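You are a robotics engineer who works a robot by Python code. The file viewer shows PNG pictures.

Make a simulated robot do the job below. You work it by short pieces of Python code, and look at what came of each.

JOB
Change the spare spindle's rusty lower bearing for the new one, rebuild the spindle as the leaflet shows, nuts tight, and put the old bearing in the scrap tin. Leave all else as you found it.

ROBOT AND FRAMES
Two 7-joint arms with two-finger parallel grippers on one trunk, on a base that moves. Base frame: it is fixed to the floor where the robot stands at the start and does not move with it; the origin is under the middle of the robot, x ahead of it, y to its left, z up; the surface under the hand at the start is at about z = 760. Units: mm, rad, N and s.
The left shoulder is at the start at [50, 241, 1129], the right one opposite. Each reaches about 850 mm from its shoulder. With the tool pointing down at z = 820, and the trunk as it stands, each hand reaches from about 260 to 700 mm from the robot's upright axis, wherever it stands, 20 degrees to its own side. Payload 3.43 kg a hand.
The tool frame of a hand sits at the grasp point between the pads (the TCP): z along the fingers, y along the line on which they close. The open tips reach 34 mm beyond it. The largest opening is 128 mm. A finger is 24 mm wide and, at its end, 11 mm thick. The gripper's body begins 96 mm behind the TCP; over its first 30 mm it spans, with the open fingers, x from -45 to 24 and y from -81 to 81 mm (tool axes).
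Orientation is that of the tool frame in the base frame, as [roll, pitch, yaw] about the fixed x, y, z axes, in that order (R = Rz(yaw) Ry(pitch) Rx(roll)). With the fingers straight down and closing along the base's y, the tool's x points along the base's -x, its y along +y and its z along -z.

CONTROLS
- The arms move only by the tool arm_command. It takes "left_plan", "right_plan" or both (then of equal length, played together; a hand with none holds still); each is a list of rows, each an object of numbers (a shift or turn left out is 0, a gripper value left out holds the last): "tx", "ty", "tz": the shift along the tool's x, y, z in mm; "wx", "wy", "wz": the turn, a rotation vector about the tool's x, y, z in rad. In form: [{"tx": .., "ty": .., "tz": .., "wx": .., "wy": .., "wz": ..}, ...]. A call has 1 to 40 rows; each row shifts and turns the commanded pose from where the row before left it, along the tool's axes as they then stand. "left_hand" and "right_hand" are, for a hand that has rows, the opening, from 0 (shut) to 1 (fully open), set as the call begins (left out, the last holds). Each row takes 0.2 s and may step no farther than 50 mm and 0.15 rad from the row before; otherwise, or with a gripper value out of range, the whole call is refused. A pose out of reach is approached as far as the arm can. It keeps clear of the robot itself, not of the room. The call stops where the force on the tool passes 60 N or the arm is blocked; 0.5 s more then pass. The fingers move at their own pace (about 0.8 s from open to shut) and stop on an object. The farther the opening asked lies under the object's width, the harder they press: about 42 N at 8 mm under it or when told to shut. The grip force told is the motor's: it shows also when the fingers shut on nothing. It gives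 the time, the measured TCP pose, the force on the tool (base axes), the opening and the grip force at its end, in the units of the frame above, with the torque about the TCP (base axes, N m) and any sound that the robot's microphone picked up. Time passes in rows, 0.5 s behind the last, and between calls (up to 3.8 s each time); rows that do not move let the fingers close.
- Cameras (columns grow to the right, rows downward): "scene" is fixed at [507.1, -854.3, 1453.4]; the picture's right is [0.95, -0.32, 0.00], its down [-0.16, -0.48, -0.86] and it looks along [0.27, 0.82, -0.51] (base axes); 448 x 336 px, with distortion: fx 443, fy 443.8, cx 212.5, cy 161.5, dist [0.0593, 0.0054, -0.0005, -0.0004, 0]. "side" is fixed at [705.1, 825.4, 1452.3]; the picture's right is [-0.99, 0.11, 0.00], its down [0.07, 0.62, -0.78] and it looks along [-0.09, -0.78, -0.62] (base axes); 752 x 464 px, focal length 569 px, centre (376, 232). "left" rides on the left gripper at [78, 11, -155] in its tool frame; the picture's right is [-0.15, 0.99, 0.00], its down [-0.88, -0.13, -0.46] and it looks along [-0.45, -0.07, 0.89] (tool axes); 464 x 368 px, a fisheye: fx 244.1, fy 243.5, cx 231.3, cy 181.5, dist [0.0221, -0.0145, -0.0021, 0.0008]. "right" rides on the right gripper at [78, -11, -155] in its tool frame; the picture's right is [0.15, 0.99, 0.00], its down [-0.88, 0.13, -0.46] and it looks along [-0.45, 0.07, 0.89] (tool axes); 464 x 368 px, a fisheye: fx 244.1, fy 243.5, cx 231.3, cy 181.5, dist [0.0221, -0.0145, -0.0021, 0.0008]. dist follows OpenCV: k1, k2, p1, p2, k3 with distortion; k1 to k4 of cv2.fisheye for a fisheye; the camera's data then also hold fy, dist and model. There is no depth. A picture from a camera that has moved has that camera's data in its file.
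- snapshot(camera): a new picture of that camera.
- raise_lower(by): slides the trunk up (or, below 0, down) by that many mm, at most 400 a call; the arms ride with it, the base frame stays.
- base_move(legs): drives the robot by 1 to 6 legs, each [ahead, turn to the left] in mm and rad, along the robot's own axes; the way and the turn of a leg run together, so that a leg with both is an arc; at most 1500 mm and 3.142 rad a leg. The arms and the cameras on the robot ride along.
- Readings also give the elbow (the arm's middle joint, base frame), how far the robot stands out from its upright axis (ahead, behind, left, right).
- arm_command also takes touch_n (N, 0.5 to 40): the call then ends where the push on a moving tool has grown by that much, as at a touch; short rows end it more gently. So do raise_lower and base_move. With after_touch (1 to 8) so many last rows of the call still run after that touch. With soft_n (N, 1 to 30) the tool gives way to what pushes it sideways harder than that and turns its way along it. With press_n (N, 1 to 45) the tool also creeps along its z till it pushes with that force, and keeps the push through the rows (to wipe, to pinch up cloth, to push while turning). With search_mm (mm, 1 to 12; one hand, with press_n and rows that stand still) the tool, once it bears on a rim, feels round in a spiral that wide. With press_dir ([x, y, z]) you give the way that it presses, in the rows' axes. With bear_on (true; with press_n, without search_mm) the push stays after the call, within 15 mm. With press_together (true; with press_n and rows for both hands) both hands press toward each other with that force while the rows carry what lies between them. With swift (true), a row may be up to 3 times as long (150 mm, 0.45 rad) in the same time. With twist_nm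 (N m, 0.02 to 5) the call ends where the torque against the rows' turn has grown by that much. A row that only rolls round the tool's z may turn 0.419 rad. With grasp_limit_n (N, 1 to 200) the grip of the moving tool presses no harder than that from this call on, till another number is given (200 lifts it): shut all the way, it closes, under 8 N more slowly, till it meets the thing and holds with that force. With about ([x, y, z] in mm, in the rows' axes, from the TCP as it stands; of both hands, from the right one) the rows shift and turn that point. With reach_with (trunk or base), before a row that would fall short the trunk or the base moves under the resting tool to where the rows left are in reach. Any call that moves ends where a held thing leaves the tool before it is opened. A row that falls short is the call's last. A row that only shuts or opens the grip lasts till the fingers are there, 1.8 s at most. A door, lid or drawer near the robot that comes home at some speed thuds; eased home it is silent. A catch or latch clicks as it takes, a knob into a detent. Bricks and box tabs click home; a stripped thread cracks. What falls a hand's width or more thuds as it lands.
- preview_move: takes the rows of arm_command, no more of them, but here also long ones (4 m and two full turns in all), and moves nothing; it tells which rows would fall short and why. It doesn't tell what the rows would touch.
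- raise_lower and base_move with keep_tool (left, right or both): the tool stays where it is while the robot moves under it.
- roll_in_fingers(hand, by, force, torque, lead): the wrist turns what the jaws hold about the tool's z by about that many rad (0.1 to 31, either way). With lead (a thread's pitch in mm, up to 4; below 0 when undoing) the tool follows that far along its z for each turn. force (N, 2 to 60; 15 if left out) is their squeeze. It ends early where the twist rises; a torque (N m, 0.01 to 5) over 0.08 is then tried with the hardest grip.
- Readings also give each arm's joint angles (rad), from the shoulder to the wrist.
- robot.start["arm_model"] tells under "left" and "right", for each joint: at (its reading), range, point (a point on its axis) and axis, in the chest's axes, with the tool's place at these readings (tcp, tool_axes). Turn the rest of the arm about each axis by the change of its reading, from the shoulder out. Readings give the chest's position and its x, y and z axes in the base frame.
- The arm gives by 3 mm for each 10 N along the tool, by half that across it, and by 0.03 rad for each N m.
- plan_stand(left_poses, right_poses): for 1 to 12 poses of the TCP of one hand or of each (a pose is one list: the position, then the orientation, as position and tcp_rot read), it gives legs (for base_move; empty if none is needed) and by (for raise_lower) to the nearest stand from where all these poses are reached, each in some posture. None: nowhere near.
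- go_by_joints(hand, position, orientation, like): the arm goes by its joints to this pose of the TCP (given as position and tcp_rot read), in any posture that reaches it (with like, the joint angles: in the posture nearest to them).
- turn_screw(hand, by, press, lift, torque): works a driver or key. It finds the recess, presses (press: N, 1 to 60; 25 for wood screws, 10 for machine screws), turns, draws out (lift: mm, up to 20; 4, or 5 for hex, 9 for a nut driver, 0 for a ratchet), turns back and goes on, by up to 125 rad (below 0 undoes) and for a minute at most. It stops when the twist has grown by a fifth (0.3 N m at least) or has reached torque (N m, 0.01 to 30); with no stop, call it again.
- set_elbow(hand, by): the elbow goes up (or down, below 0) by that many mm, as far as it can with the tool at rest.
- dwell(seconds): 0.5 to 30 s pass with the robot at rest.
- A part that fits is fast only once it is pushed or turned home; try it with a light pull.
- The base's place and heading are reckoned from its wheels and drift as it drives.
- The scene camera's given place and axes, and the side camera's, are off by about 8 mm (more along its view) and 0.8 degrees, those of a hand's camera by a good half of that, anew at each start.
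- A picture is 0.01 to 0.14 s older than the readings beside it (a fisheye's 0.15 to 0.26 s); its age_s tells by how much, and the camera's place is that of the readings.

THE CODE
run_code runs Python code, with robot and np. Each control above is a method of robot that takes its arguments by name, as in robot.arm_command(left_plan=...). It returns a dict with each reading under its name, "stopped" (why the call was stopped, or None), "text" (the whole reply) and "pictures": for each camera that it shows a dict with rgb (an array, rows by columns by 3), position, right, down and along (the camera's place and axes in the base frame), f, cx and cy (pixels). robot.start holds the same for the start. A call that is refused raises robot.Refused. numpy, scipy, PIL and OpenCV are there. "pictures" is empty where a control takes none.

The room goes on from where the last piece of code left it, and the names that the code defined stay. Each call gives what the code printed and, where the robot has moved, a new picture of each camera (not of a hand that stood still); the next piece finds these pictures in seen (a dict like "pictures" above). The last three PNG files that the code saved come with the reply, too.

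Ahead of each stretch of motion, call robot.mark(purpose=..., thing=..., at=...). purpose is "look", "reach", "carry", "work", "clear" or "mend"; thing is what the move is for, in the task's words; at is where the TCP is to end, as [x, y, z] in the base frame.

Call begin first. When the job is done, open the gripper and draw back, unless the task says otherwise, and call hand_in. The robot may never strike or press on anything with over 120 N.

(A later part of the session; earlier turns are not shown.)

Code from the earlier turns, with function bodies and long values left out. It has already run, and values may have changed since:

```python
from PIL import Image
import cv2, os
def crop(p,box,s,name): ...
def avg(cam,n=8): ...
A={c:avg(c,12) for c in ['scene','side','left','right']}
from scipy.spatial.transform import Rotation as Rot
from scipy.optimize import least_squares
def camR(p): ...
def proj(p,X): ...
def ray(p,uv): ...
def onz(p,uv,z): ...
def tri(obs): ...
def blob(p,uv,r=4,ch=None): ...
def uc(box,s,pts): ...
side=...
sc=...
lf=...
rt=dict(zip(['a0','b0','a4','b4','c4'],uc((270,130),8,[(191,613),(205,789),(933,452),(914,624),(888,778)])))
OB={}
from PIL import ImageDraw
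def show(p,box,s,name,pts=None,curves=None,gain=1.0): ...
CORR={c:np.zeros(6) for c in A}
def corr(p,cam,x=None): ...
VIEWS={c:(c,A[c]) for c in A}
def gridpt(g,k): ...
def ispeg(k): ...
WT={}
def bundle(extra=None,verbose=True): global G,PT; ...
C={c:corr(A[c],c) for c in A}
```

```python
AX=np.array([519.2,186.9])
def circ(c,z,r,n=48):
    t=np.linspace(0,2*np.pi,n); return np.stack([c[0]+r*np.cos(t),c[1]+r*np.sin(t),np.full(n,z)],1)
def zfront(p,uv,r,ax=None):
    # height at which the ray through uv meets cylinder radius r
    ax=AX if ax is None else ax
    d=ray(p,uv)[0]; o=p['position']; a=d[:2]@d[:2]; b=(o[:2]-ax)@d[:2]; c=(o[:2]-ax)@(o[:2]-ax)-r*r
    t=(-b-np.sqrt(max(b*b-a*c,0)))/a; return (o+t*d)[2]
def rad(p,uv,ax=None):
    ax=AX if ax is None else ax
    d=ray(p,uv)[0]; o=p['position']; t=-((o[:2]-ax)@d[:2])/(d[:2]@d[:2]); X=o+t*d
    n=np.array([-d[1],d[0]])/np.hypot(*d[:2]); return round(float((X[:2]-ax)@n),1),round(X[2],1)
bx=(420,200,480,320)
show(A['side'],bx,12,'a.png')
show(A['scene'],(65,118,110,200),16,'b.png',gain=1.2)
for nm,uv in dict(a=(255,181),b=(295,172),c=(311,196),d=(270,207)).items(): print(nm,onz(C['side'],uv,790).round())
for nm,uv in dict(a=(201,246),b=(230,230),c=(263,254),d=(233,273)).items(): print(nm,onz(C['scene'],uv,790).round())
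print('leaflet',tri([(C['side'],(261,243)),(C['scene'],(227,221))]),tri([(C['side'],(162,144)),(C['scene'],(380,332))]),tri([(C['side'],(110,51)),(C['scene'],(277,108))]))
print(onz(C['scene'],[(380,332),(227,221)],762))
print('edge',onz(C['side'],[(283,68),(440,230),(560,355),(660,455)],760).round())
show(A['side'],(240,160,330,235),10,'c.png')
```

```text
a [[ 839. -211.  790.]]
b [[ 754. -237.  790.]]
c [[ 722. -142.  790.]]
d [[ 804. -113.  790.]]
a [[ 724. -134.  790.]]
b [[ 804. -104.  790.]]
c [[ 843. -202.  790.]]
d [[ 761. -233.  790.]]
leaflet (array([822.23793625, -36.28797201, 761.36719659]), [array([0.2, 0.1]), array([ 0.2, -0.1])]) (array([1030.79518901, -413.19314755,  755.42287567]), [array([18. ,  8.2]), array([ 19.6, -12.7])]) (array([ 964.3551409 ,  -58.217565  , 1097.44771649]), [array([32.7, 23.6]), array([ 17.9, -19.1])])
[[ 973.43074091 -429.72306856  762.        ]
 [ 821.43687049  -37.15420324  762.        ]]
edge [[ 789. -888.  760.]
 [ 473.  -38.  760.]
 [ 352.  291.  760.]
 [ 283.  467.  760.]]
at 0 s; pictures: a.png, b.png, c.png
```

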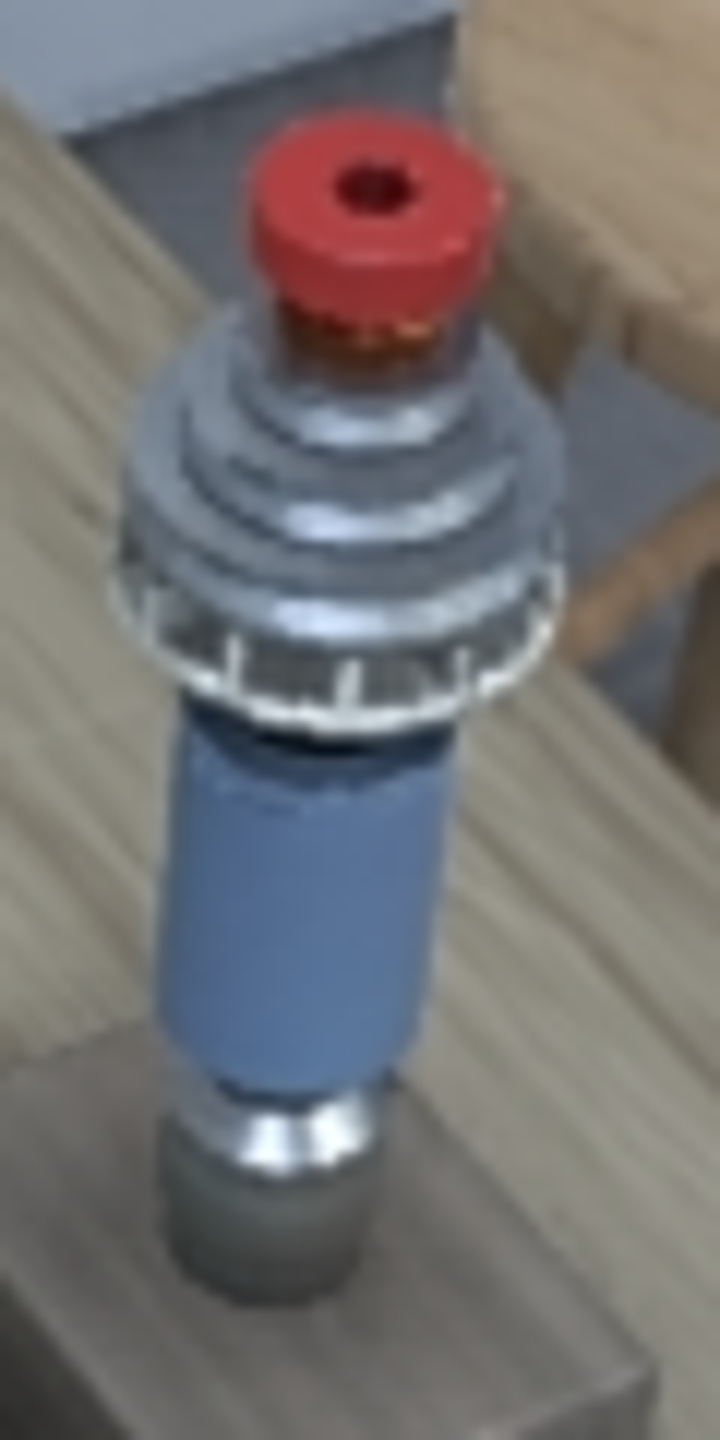

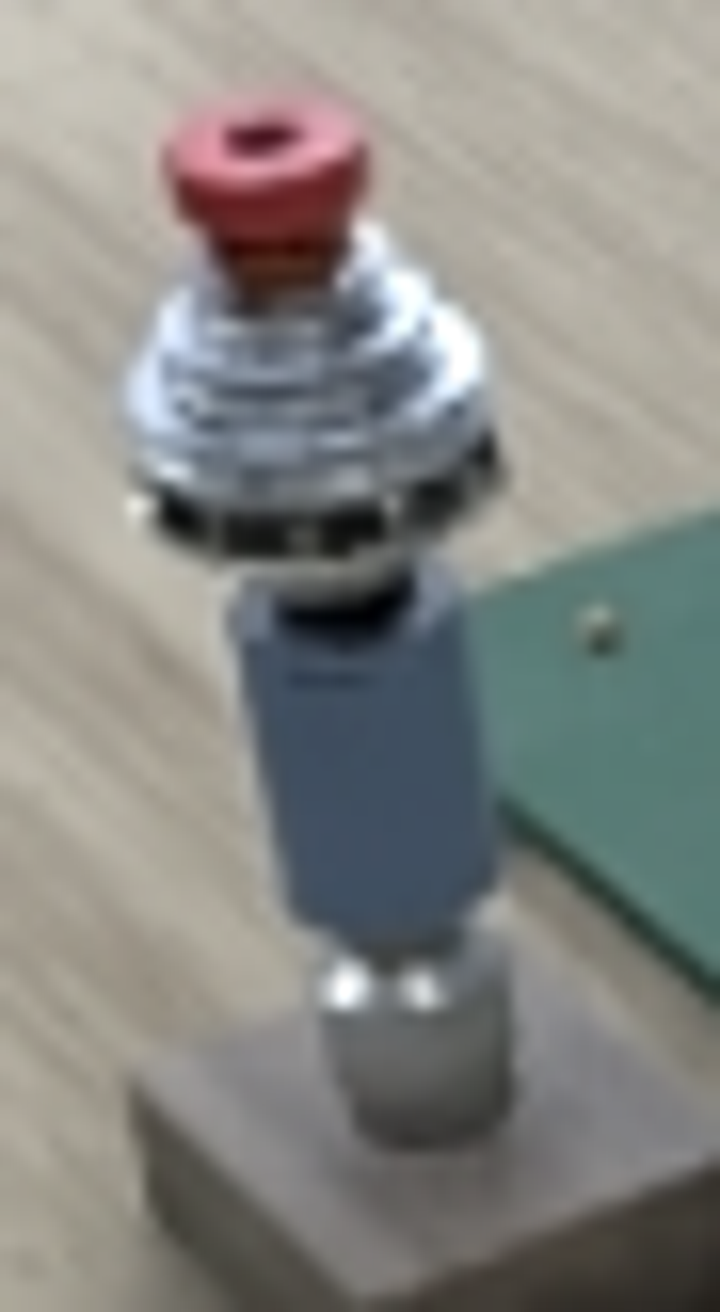

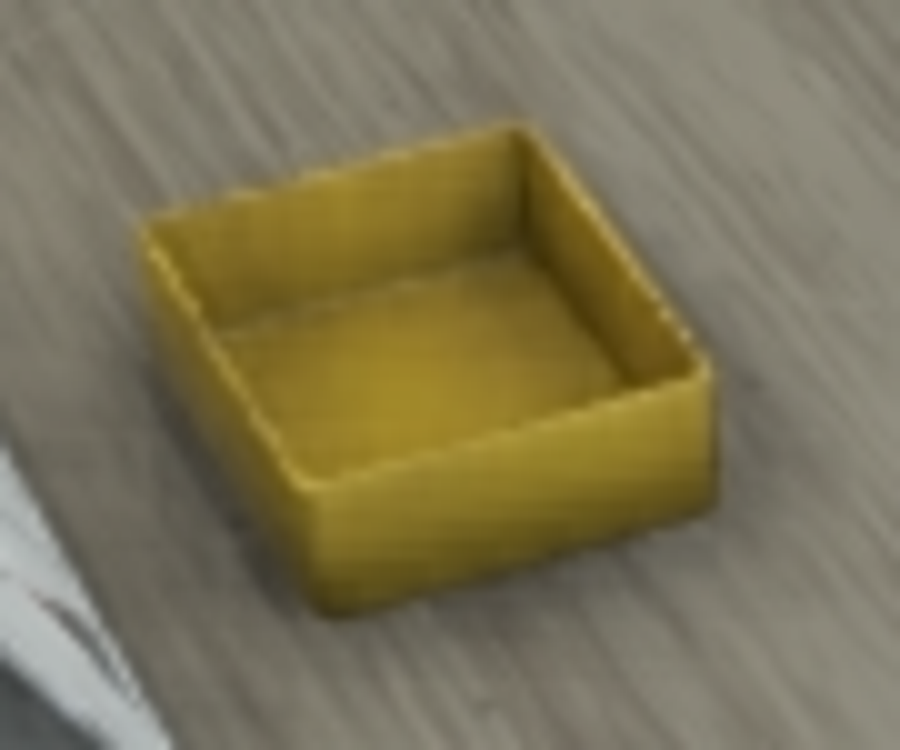

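```python
S=C['side']; f=lambda x,y: uc((420,200),12,(x,y))
for nm,l,r_ in [('red',(245,185),(503,190)),('cu',(278,320),(448,330)),('p1',(235,350),(478,365)),('p2',(175,420),(520,435)),('p3',(120,470),(567,480)),('fan',(110,570),(565,580)),('hous',(168,850),(440,870)),('chuck',(157,1180),(383,1190))]:
    print(nm,rad(S,f(*l)),rad(S,f(*r_)))
for nm,uv,r_ in [('red top',(368,262),15.3),('red bot',(366,320),15.3),('cu bot',(360,378),11),('p1 top',(358,410),15),('p2 top',(352,503),21.5),('p3 top',(342,598),28),('p3 bot',(338,655),28),('fan bot',(332,738),28),('collar bot',(325,765),11),('hous top',(315,810),17.5),('hous bot',(280,1098),17.5),('chuck top',(270,1175),15),('chuck bot',(255,1305),15)]:
    print(nm,round(zfront(S,f(*uv),r_),1))
S2=C['scene']; f2=lambda x,y: uc((65,118),16,(x,y))
for nm,uv,r_ in [('red top',(268,185),15.3),('red bot',(274,240),15.3),('cu bot',(283,305),11),('p3 bot',(315,505),28),('fan bot',(322,565),28),('ring bot',(335,608),14),('collar bot',(342,650),11),('hous top',(345,680),17.5),('hous bot',(385,935),17.5),('chuck bot',(425,1148),15)]:
    print(nm,round(zfront(S2,f2(*uv),r_),1))
tin=[tri([(S,uc((240,160),10,a)),(S2,b)]) for a,b in [((140,220),(263,254.5)),((520,122),(232.5,273)),((712,362),(201,246)),((313,488),(230,230))]]
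print(tin)
import inspect
print([m for m in dir(robot) if not m.startswith('_')])
```

```text
red (15.3, np.float64(966.4)) (-15.2, np.float64(969.4))
cu (9.9, np.float64(946.4)) (-10.7, np.float64(947.5))
p1 (14.7, np.float64(941.3)) (-14.7, np.float64(942.8))
p2 (21.3, np.float64(929.7)) (-20.8, np.float64(932.9))
p3 (27.6, np.float64(921.3)) (-27.1, np.float64(927.0))
fan (27.9, np.float64(905.1)) (-28.4, np.float64(911.2))
hous (17.6, np.float64(858.4)) (-17.4, np.float64(860.1))
chuck (15.3, np.float64(798.3)) (-15.0, np.float64(801.4))
red top 968.0
red bot 959.4
cu bot 947.2
p1 top 945.5
p2 top 936.4
p3 top 926.8
p3 bot 917.8
fan bot 904.5
collar bot 885.1
hous top 883.2
hous bot 832.8
chuck top 816.2
chuck bot 791.6
red top 967.2
red bot 957.9
cu bot 944.7
p3 bot 918.6
fan bot 908.0
ring bot 892.6
collar bot 883.3
hous top 881.5
hous bot 833.9
chuck bot 790.8
[(array([ 840.98218885, -205.83212282,  792.55611355]), [array([0.1, 0. ]), array([ 0.1, -0. ])]), (array([ 760.50033885, -235.15897306,  792.35701343]), [array([0.4, 0.1]), array([ 0.4, -0.1])]), (array([ 722.6859666 , -137.97714818,  793.52462566]), [array([-0., -0.]), array([-0.,  0.])]), (array([ 802.7206221 , -105.90499514,  791.81860511]), [array([-0.1, -0. ]), array([-0.1,  0. ])])]
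['Refused', 'start']
at 0 s; pictures: none, as the robot has not moved
```

```python
show(A['right'],(0,0,464,200),3,'a.png',gain=1.4)
show(A['left'],(0,0,260,200),4,'b.png',gain=1.4)
show(A['side'],(480,80,752,464),3,'c.png',gain=1.2)
PG={k:gridpt(G,k) for k in ['a0','a1','a2','a3','a4','b0','b1','b2','b3','b4','c3','c4']}
dn=[np.pi,0,np.pi]
poses=[[*AX,1010,*dn],[*AX,870,*dn]]+[[*PG[k][:2],802,*dn] for k in ['a0','a4','b0','b4','c3']]
print(robot.plan_stand(left_poses=poses)['text'])
print(robot.plan_stand(right_poses=poses)['text'])
print(robot.plan_stand(left_poses=poses,right_poses=[[782,-171,830,*dn],[*AX,870,*dn]])['text'])
print(robot.plan_stand(right_poses=poses+[[782,-171,830,*dn]])['text'])
```

```text
legs: [[0.0, 0.464], [167.7, 0.0], [0.0, -0.726]]
by: 0.0
legs: [[0.0, 0.464], [167.7, 0.0], [0.0, 0.583]]
by: 0.0
legs: None
by: None
legs: [[0.0, 0.464], [167.7, 0.0], [0.0, 0.583]]
by: 0.0
at 0 s; pictures: scene, side, a.png, b.png, c.png
```

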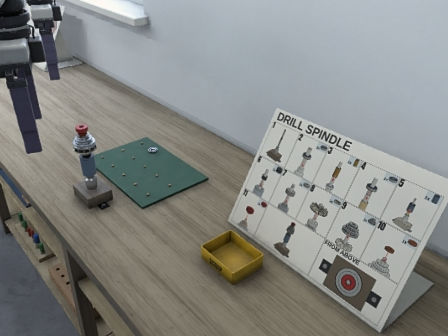

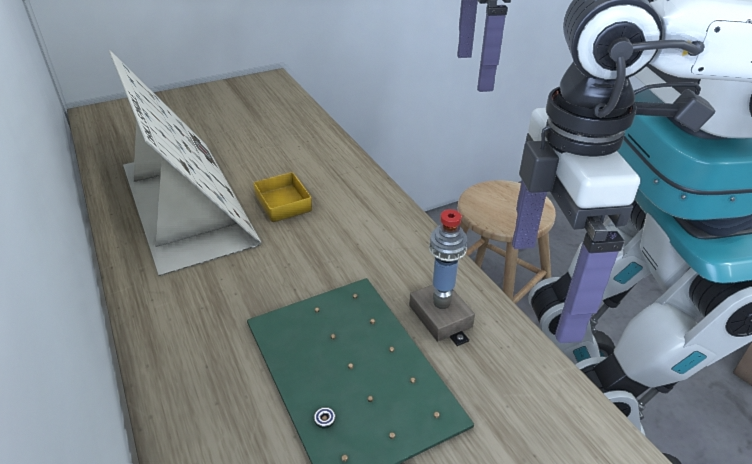

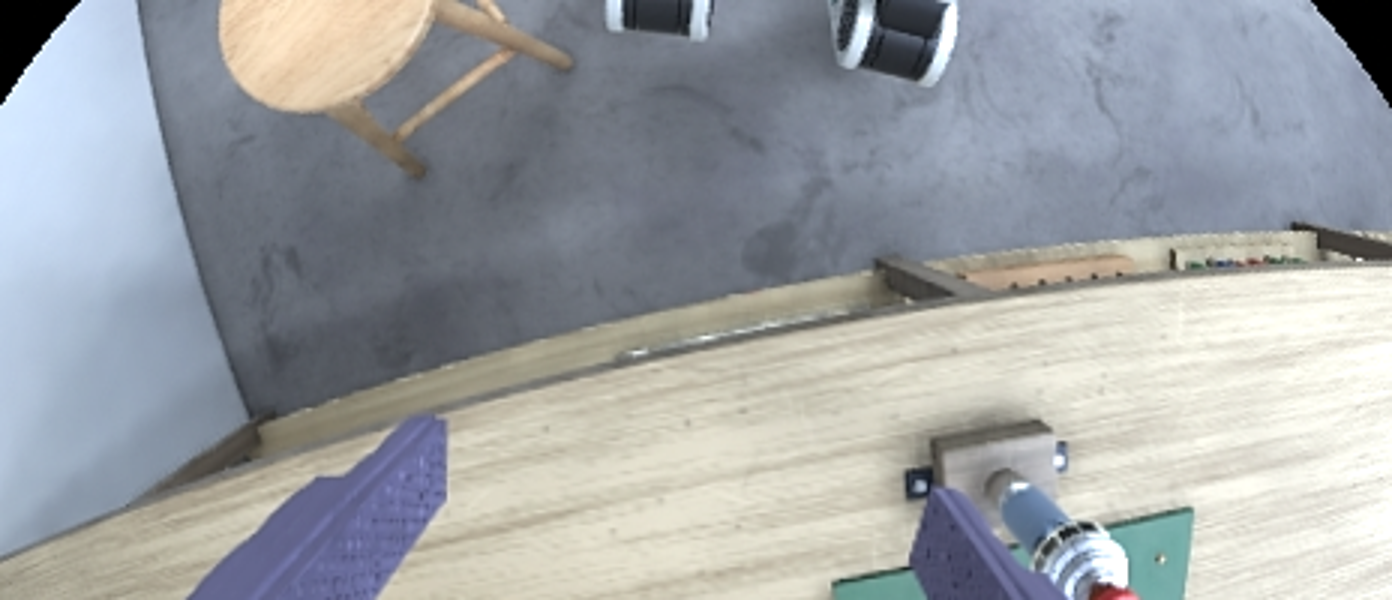

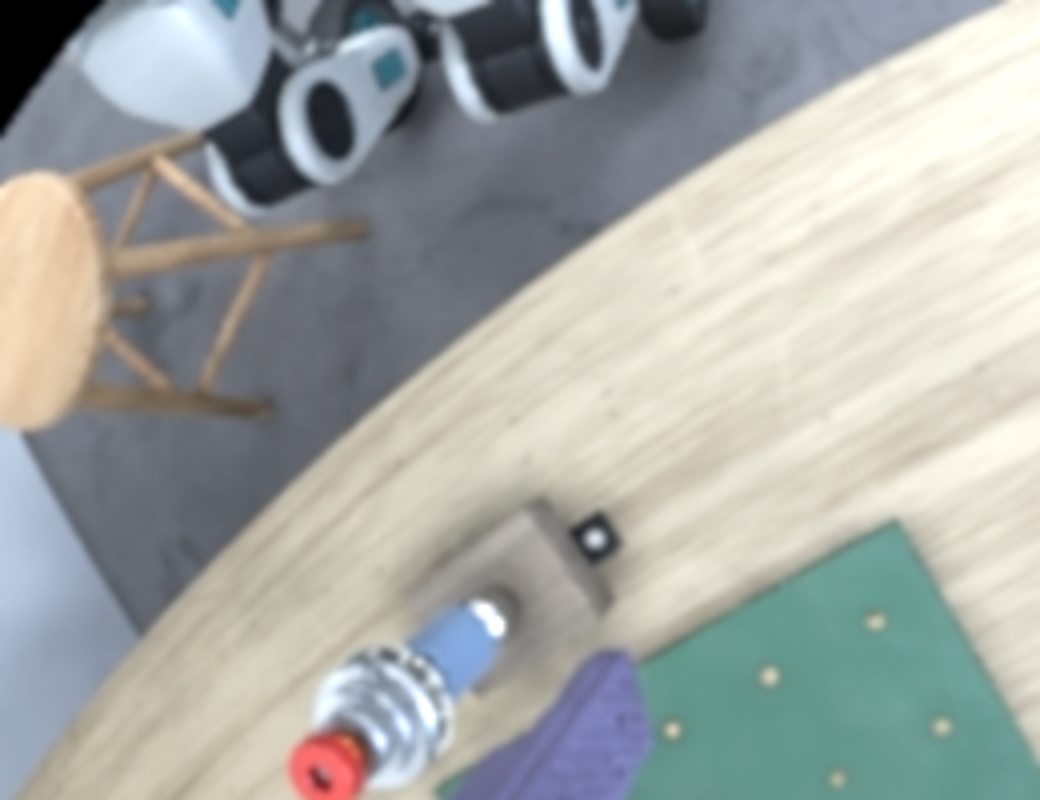

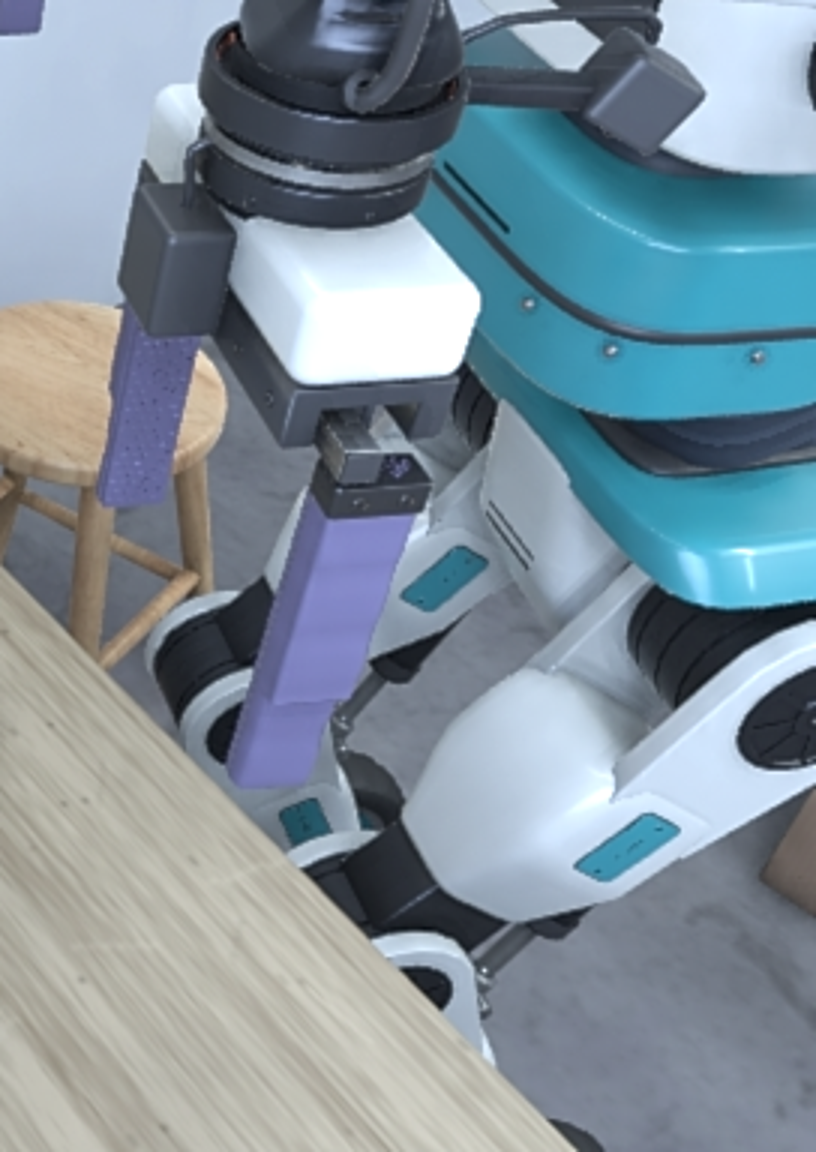

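```python
U=np.array([np.cos(G[3]),np.sin(G[3])]); V=np.array([-U[1],U[0]])
uv_=lambda X:(round(float(X[:2]@U)),round(float(X[:2]@V)),round(float(X[2])))
R_=C['right']; L_=C['left']
for nm,a,b in [('Rknee inner',(705,35),(262,210)),('Lknee outer',(930,82),(580,95)),('Lknee inner',(845,62),(485,118))]:
    X,e=tri([(R_,uc((0,0),3,a)),(L_,uc((0,0),4,b))]); print(nm,X.round(),uv_(X),e)
for nm,a in [('leg',(880,260)),('leg2',(1297,224)),('leg0',(250,418)),('stool',(570,65)),('stool2',(418,176))]:
    X=onz(R_,uc((0,0),3,a),0)[0]; print(nm,X.round(),uv_(X))
X,e=tri([(R_,uc((0,0),3,(935,283))),(C['scene'],(72,262))]); print(X,uv_(X),e)
X,e=tri([(R_,uc((0,0),3,(745,322))),(C['scene'],(110,310))]); print(X,uv_(X),e)
show(A['scene'],(0,160,180,336),6,'a.png',gain=1.8)
```

```text
Rknee inner [209. -77. 536.] (169, -146, 536) [array([-0.3,  1.4]), array([-0.3, -1.2])]
Lknee outer [184. 173. 419.] (233, 97, 419) [array([-0.3,  1. ]), array([-0.2, -1. ])]
Lknee inner [177.  78. 401.] (193, 11, 401) [array([ 0. , -0.1]), array([0. , 0.1])]
leg [417. 264.   0.] (483, 100, 0)
leg2 [  78. 1158.    0.] (480, 1057, 0)
leg0 [ 850. -895.    0.] (481, -1137, 0)
stool [ 165. -297.    0.] (50, -336, 0)
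stool2 [ 371. -539.    0.] (158, -635, 0)
[417.43904095 184.34135963 546.8613856 ] (456, 26, 547) [array([-0.1,  4.8]), array([-5. ,  2.2])]
[497.97556345   9.60323246 506.72384641] (470, -166, 507) [array([0.2, 4.7]), array([-5.2,  2.9])]
at 0 s; pictures: a.png
```

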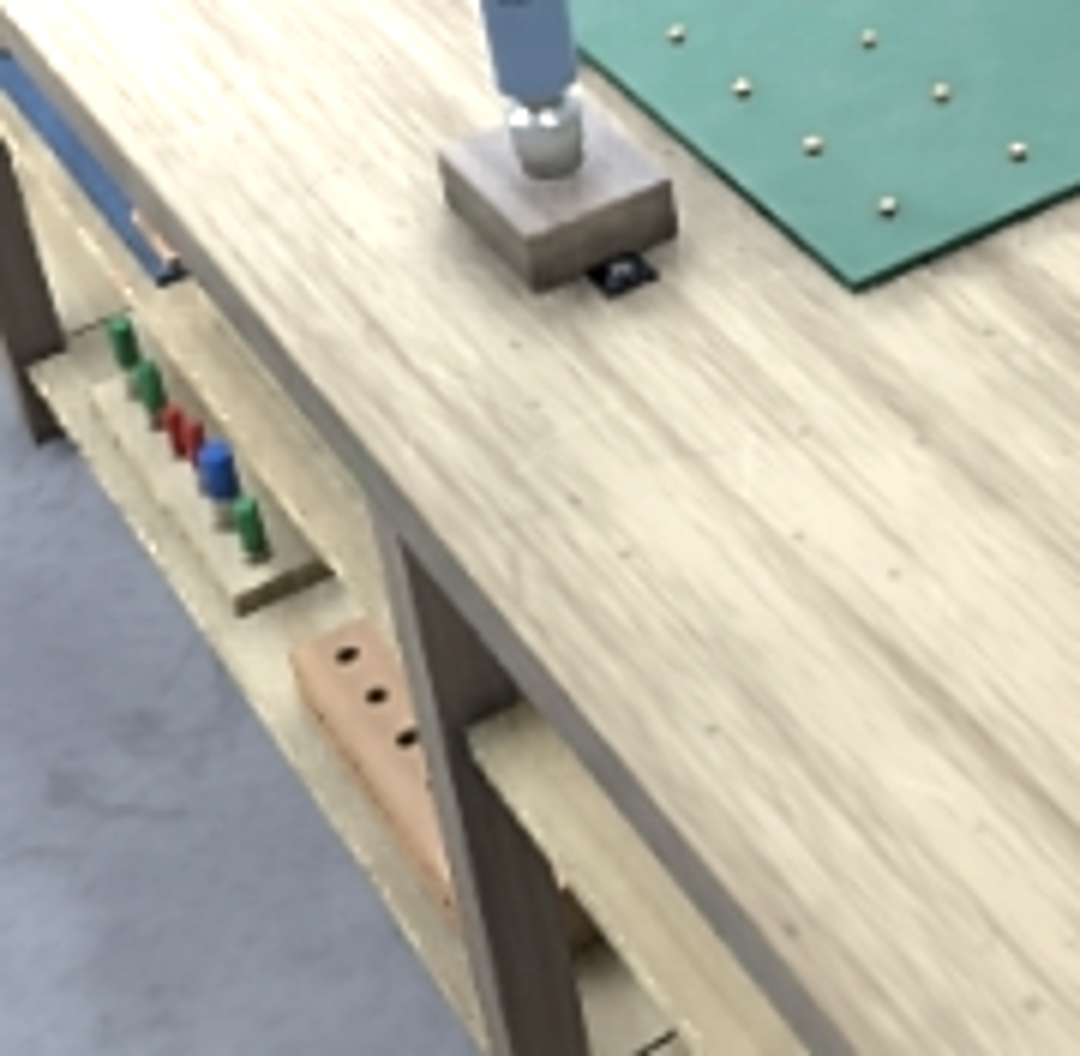

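```python
show(A['side'],(450,170,752,464),4,'a.png',gain=1.3)
show(A['left'],(0,0,200,130),7,'b.png',gain=1.6)
X,e=tri([(R_,uc((0,0),3,(568,63))),(L_,uc((0,0),4,(365,231)))]); print('stool leg1',X.round(),e)
X,e=tri([(R_,uc((0,0),3,(418,174))),(L_,uc((0,0),4,(268,409)))]); print('stool leg2',X.round(),e)
for z in (50,100,150,200):
    print(z,'Rwheel side',onz(S,uc((480,80),3,[(345,750),(400,800)]),z).round()[:,:2].tolist(),'Lwheel side',onz(S,uc((480,80),3,[(560,1125),(600,1150)]),z).round()[:,:2].tolist(),'Lwheel left',onz(L_,uc((0,0),4,[(650,30),(700,35)]),z).round()[:,:2].tolist())
print(onz(S,[(735,372),(750,383)],0))
```

```text
stool leg1 [ 162. -302.   -7.] [array([-0.1,  0.3]), array([-0.1, -0.3])]
stool leg2 [ 363. -543.  -12.] [array([ 0.1, -0.8]), array([0.1, 0.7])]
50 Rwheel side [[-156.0, -341.0], [-185.0, -267.0]] Lwheel side [[-163.0, 103.0], [-185.0, 130.0]] Lwheel left [[35.0, 155.0], [57.0, 213.0]]
100 Rwheel side [[-126.0, -300.0], [-153.0, -229.0]] Lwheel side [[-132.0, 129.0], [-154.0, 154.0]] Lwheel left [[50.0, 166.0], [72.0, 222.0]]
150 Rwheel side [[-95.0, -258.0], [-122.0, -190.0]] Lwheel side [[-101.0, 154.0], [-122.0, 179.0]] Lwheel left [[65.0, 178.0], [86.0, 231.0]]
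200 Rwheel side [[-65.0, -217.0], [-90.0, -151.0]] Lwheel side [[-70.0, 180.0], [-91.0, 204.0]] Lwheel left [[80.0, 190.0], [100.0, 240.0]]
[[-552.36660168 -161.88945796    0.        ]
 [-573.0557036  -117.47581977    0.        ]]
at 0 s; pictures: a.png, b.png
```

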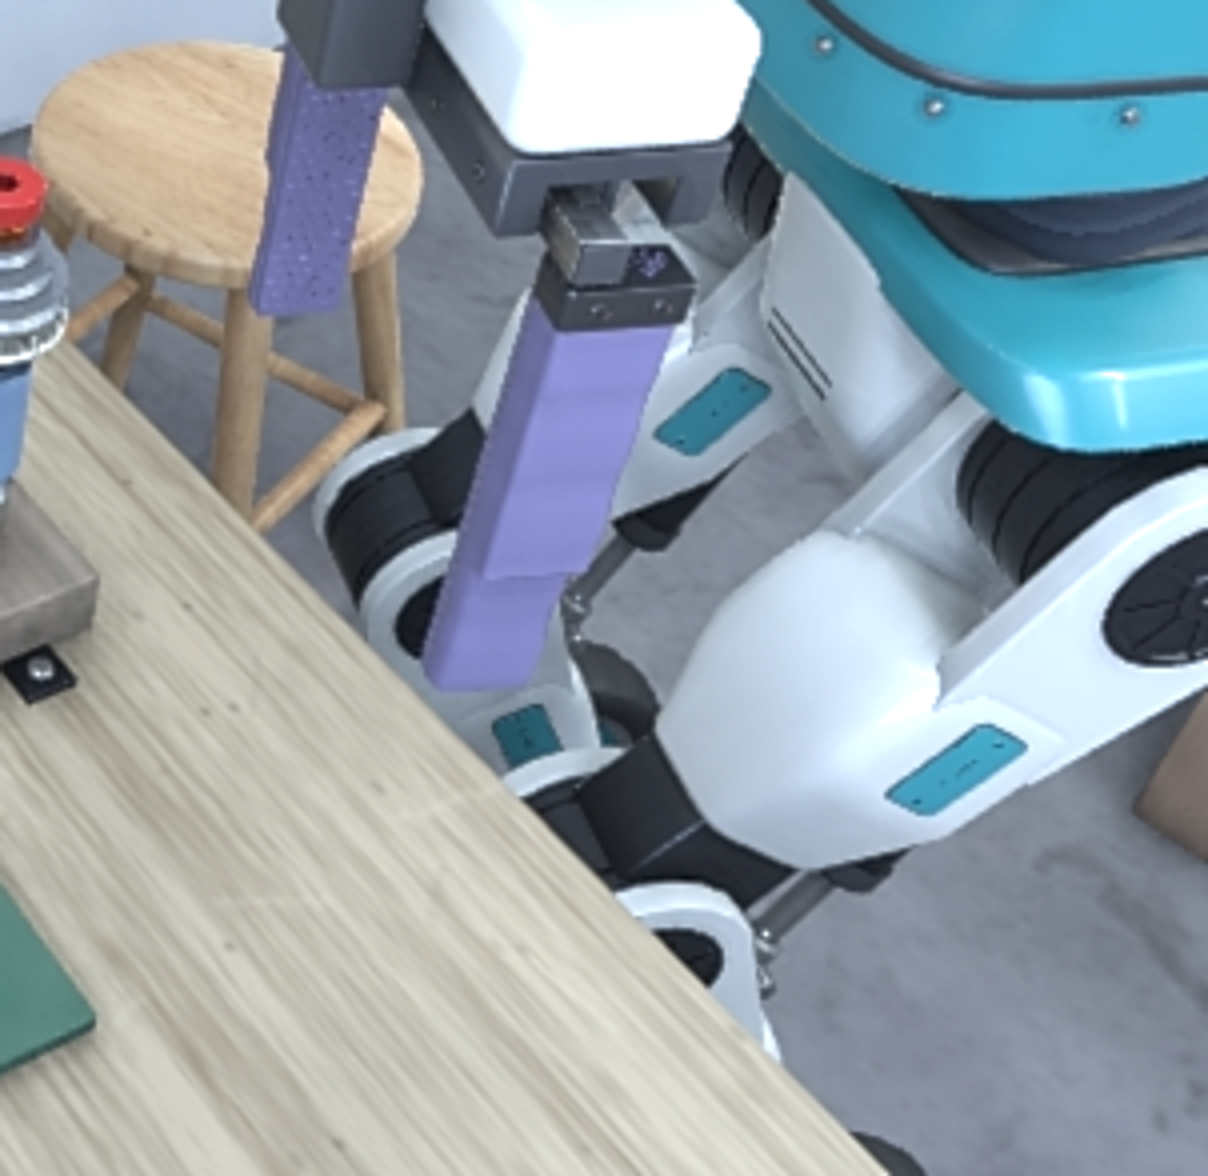

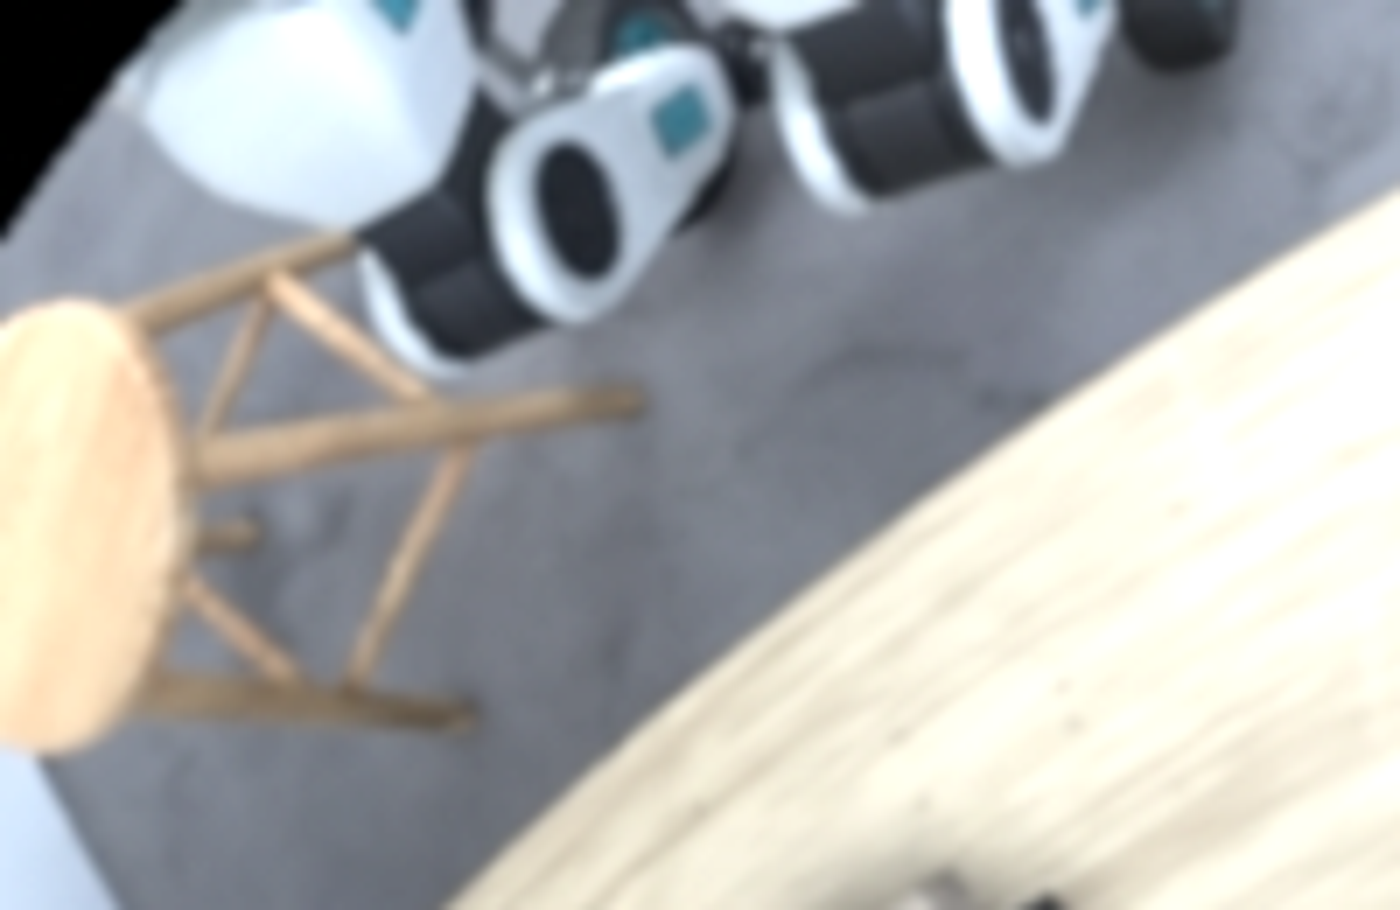

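```python
LAST=robot.start
def Rof(rpy): return Rot.from_euler('xyz',rpy).as_matrix()
def Rdown(yaw,tilt=0.0):
    # yaw: direction the hand faces (tool -x); tilt: fingers lean towards that direction
    return Rot.from_euler('z',yaw).as_matrix()@Rot.from_euler('y',-tilt).as_matrix()@np.diag([-1.,1,-1])
def rows_between(p0,R0,p1,R1,n):
    rows=[]; rv=Rot.from_matrix(R0.T@R1).as_rotvec(); p=np.array(p0,float); R=R0
    for i in range(1,n+1):
        pn=np.array(p0)+(np.array(p1)-p0)*i/n; Rn=R0@Rot.from_rotvec(rv*i/n).as_matrix()
        t=R.T@(pn-p); w=Rot.from_matrix(R.T@Rn).as_rotvec()
        rows.append(dict(zip(['tx','ty','tz','wx','wy','wz'],map(float,np.r_[t,w])))); p,R=pn,Rn
    return rows
TIN=np.array([782,-171.])
def test(L,th,yaw):
    b=np.array([L/th*np.sin(th),L/th*(1-np.cos(th))]); Rz=Rot.from_euler('z',-th).as_matrix()
    T=lambda xy,z:Rz@np.r_[np.array(xy[:2])-b,z]
    way=[(T(AX,1060),0),(T(AX,870),0),(T(PG['b0'],800),0),(T(PG['b4'],800),0),(T(PG['b4'],1000),0),(T(PG['c3'],800),0),(T(PG['c3'],900),0),(T(PG['a4'],800),0),(T(TIN,830),0)]
    p=np.array(LAST['right_position']); R=Rof(LAST['right_tcp_rot']); rows=[]
    for q,t in way:
        Rn=Rz@Rdown(yaw,t); rows+=rows_between(p,R,q,Rn,1); p,R=q,Rn
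    print(L,th,yaw,b.round(),[w[0].round().tolist() for w in way]); print(robot.preview_move(right_plan=rows)['text'])
test(120,1.0,0.36); test(140,0.9,0.36); test(140,0.9,0.8)
```

```text
120 1.0 0.36 [101.  55.] [[337.0, -281.0, 1060.0], [337.0, -281.0, 870.0], [423.0, -467.0, 800.0], [579.0, -259.0, 800.0], [579.0, -259.0, 1000.0], [596.0, -353.0, 800.0], [596.0, -353.0, 900.0], [522.0, -217.0, 800.0], [178.0, -695.0, 830.0]]
right hand would fall short: row 9 (row 9: joint 7 at its end (1 is at the shoulder); short by 9.0 mm and 0.0 rad; another posture of the arm reaches the last pose; with reach_with the robot looks for a place from which the rows are in reach)
140 0.9 0.36 [122.  59.] [[347.0, -232.0, 1060.0], [347.0, -232.0, 870.0], [452.0, -409.0, 800.0], [586.0, -185.0, 800.0], [586.0, -185.0, 1000.0], [612.0, -277.0, 800.0], [612.0, -277.0, 900.0], [526.0, -149.0, 800.0], [230.0, -660.0, 830.0]]
every row is in reach
140 0.9 0.8 [122.  59.] [[347.0, -232.0, 1060.0], [347.0, -232.0, 870.0], [452.0, -409.0, 800.0], [586.0, -185.0, 800.0], [586.0, -185.0, 1000.0], [612.0, -277.0, 800.0], [612.0, -277.0, 900.0], [526.0, -149.0, 800.0], [230.0, -660.0, 830.0]]
right hand would fall short: row 9 (row 9: joint 7 at its end (1 is at the shoulder); short by 120.0 mm and 0.0 rad; another posture of the arm reaches the last pose; with reach_with the robot looks for a place from which the rows are in reach)
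at 0 s; pictures: scene, side
```

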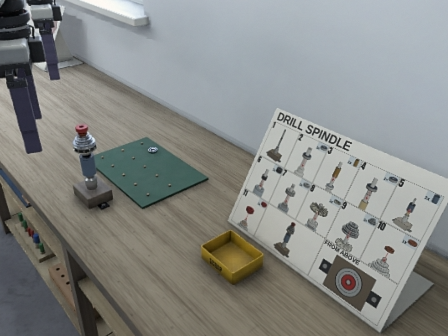

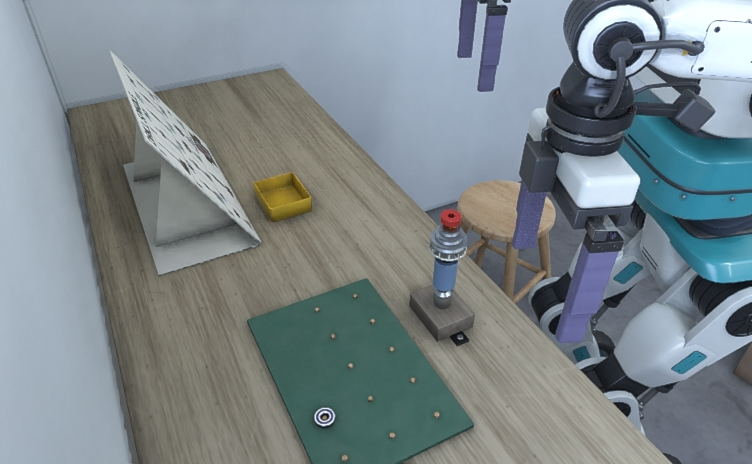

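```python
print(onz(S,[(710,270)],780).round(), onz(S,[(690,215)],900).round())
robot.mark(purpose='reach',thing='spare spindle',at=[433,371,1113])
r=robot.base_move(legs=[[140,0.9]]); LAST=r
print(r['text'])
```

```text
[[ 29. 154. 780.]] [[104. 144. 900.]]
time: 2.8
left_position: [99.7, 690.1, 1074.2]
left_tcp_rot: [-3.141, 0.001, -2.256]
left_force: [-0.1, -0.9, 0.2]
left_ft_torque: [0.05, 0.02, -0.01]
left_width: 128.1
left_finger_force: 0.0
left_joint angles: [-0.614, 2.258, 0.668, 1.379, 2.119, -1.609, 0.241]
left_elbow: [-131.7, 497.8, 1289.3]
right_position: [438.3, 362.7, 1114.0]
right_tcp_rot: [3.139, 0.002, -2.254]
right_force: [-0.2, -0.4, 0.8]
right_ft_torque: [0.02, 0.01, 0.0]
right_width: 128.1
right_finger_force: 0.1
right_joint angles: [1.974, 0.298, -1.408, 1.447, -1.206, 1.88, -1.902]
right_elbow: [569.9, 113.1, 1250.6]
trunk travel left (down, up): [-300.0, 101.0]
robot x, y, heading: [120.9, 59.7, 0.891]
stands out: [521.0, 280.0, 543.0, 378.0]
chest position: [121.0, 57.6, 1129.2]
chest axes: [[0.6321, 0.7749, 0.0001], [-0.7749, 0.6321, 0.0003], [0.0002, -0.0003, 1.0]]
at 3 s; pictures: scene, right, left, side
```

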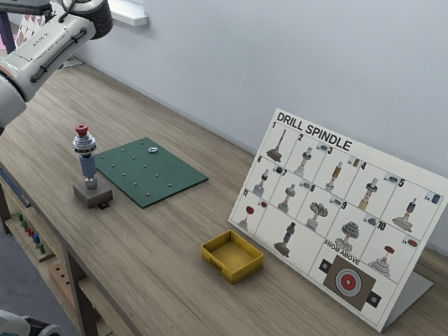

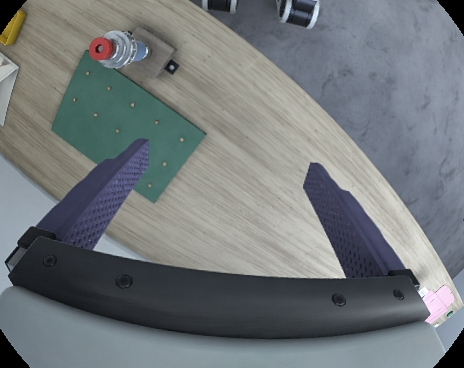

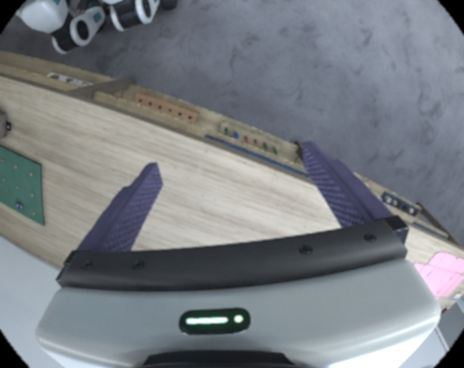

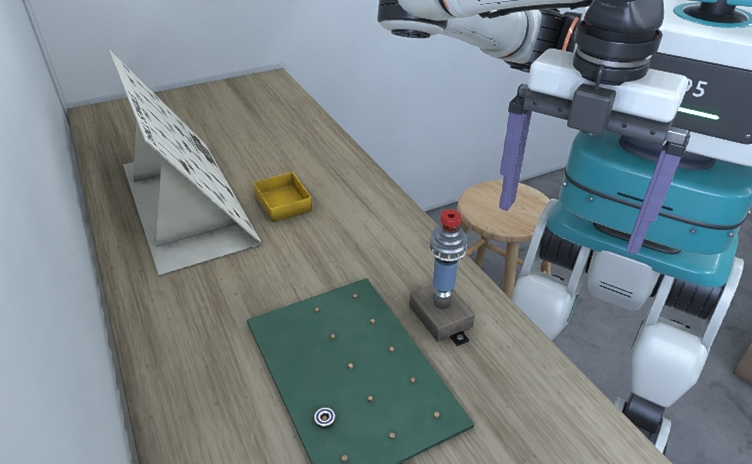

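```python
def pose(r=None):
    r=LAST if r is None else r
    return np.array(r['right_position'],float),Rof(r['right_tcp_rot'])
R1=avg('right',6); S1=avg('side',6); p,R=pose(); POSE={'R1':(p,R)}
c1=corr(R1,'right')
tips=[p+R@np.array([x,y,34]) for x in(-12,12) for y in(-64,64)]
tips2=[p+R@np.array([x,y,34]) for x in(-12,12) for y in(-75,75)]
show(R1,(40,10,220,210),6,'a.png',list(proj(c1,list(PT.values()))))
i1=show(R1,(110,125,170,195),10,None,list(proj(c1,tips+tips2))); i2=show(R1,(290,145,350,215),10,None,list(proj(c1,tips+tips2)))
def hcat(ims,name):
    W=sum(i.width for i in ims); Hh=max(i.height for i in ims); o=Image.new('RGB',(W,Hh)); x=0
    for i in ims: o.paste(i,(x,0)); x+=i.width
    o.save(name)
hcat([i1,i2],'b.png')
hcat([show(S1,(485,165,535,220),12,None,list(proj(S,tips+tips2))),show(S1,(615,205,665,260),12,None,list(proj(S,tips+tips2)))],'c.png')
print(R.T@(R1['position']-p), camR(R1)@R)
```

```text
[  77.9236741   -10.41324665 -154.48367328] [[ 1.43808234e-01  9.89636011e-01 -4.21843189e-04]
 [-8.81315850e-01  1.27904560e-01 -4.54808196e-01]
 [-4.49955275e-01  6.57352259e-02  8.90575112e-01]]
at 3 s; pictures: a.png, b.png, c.png
```

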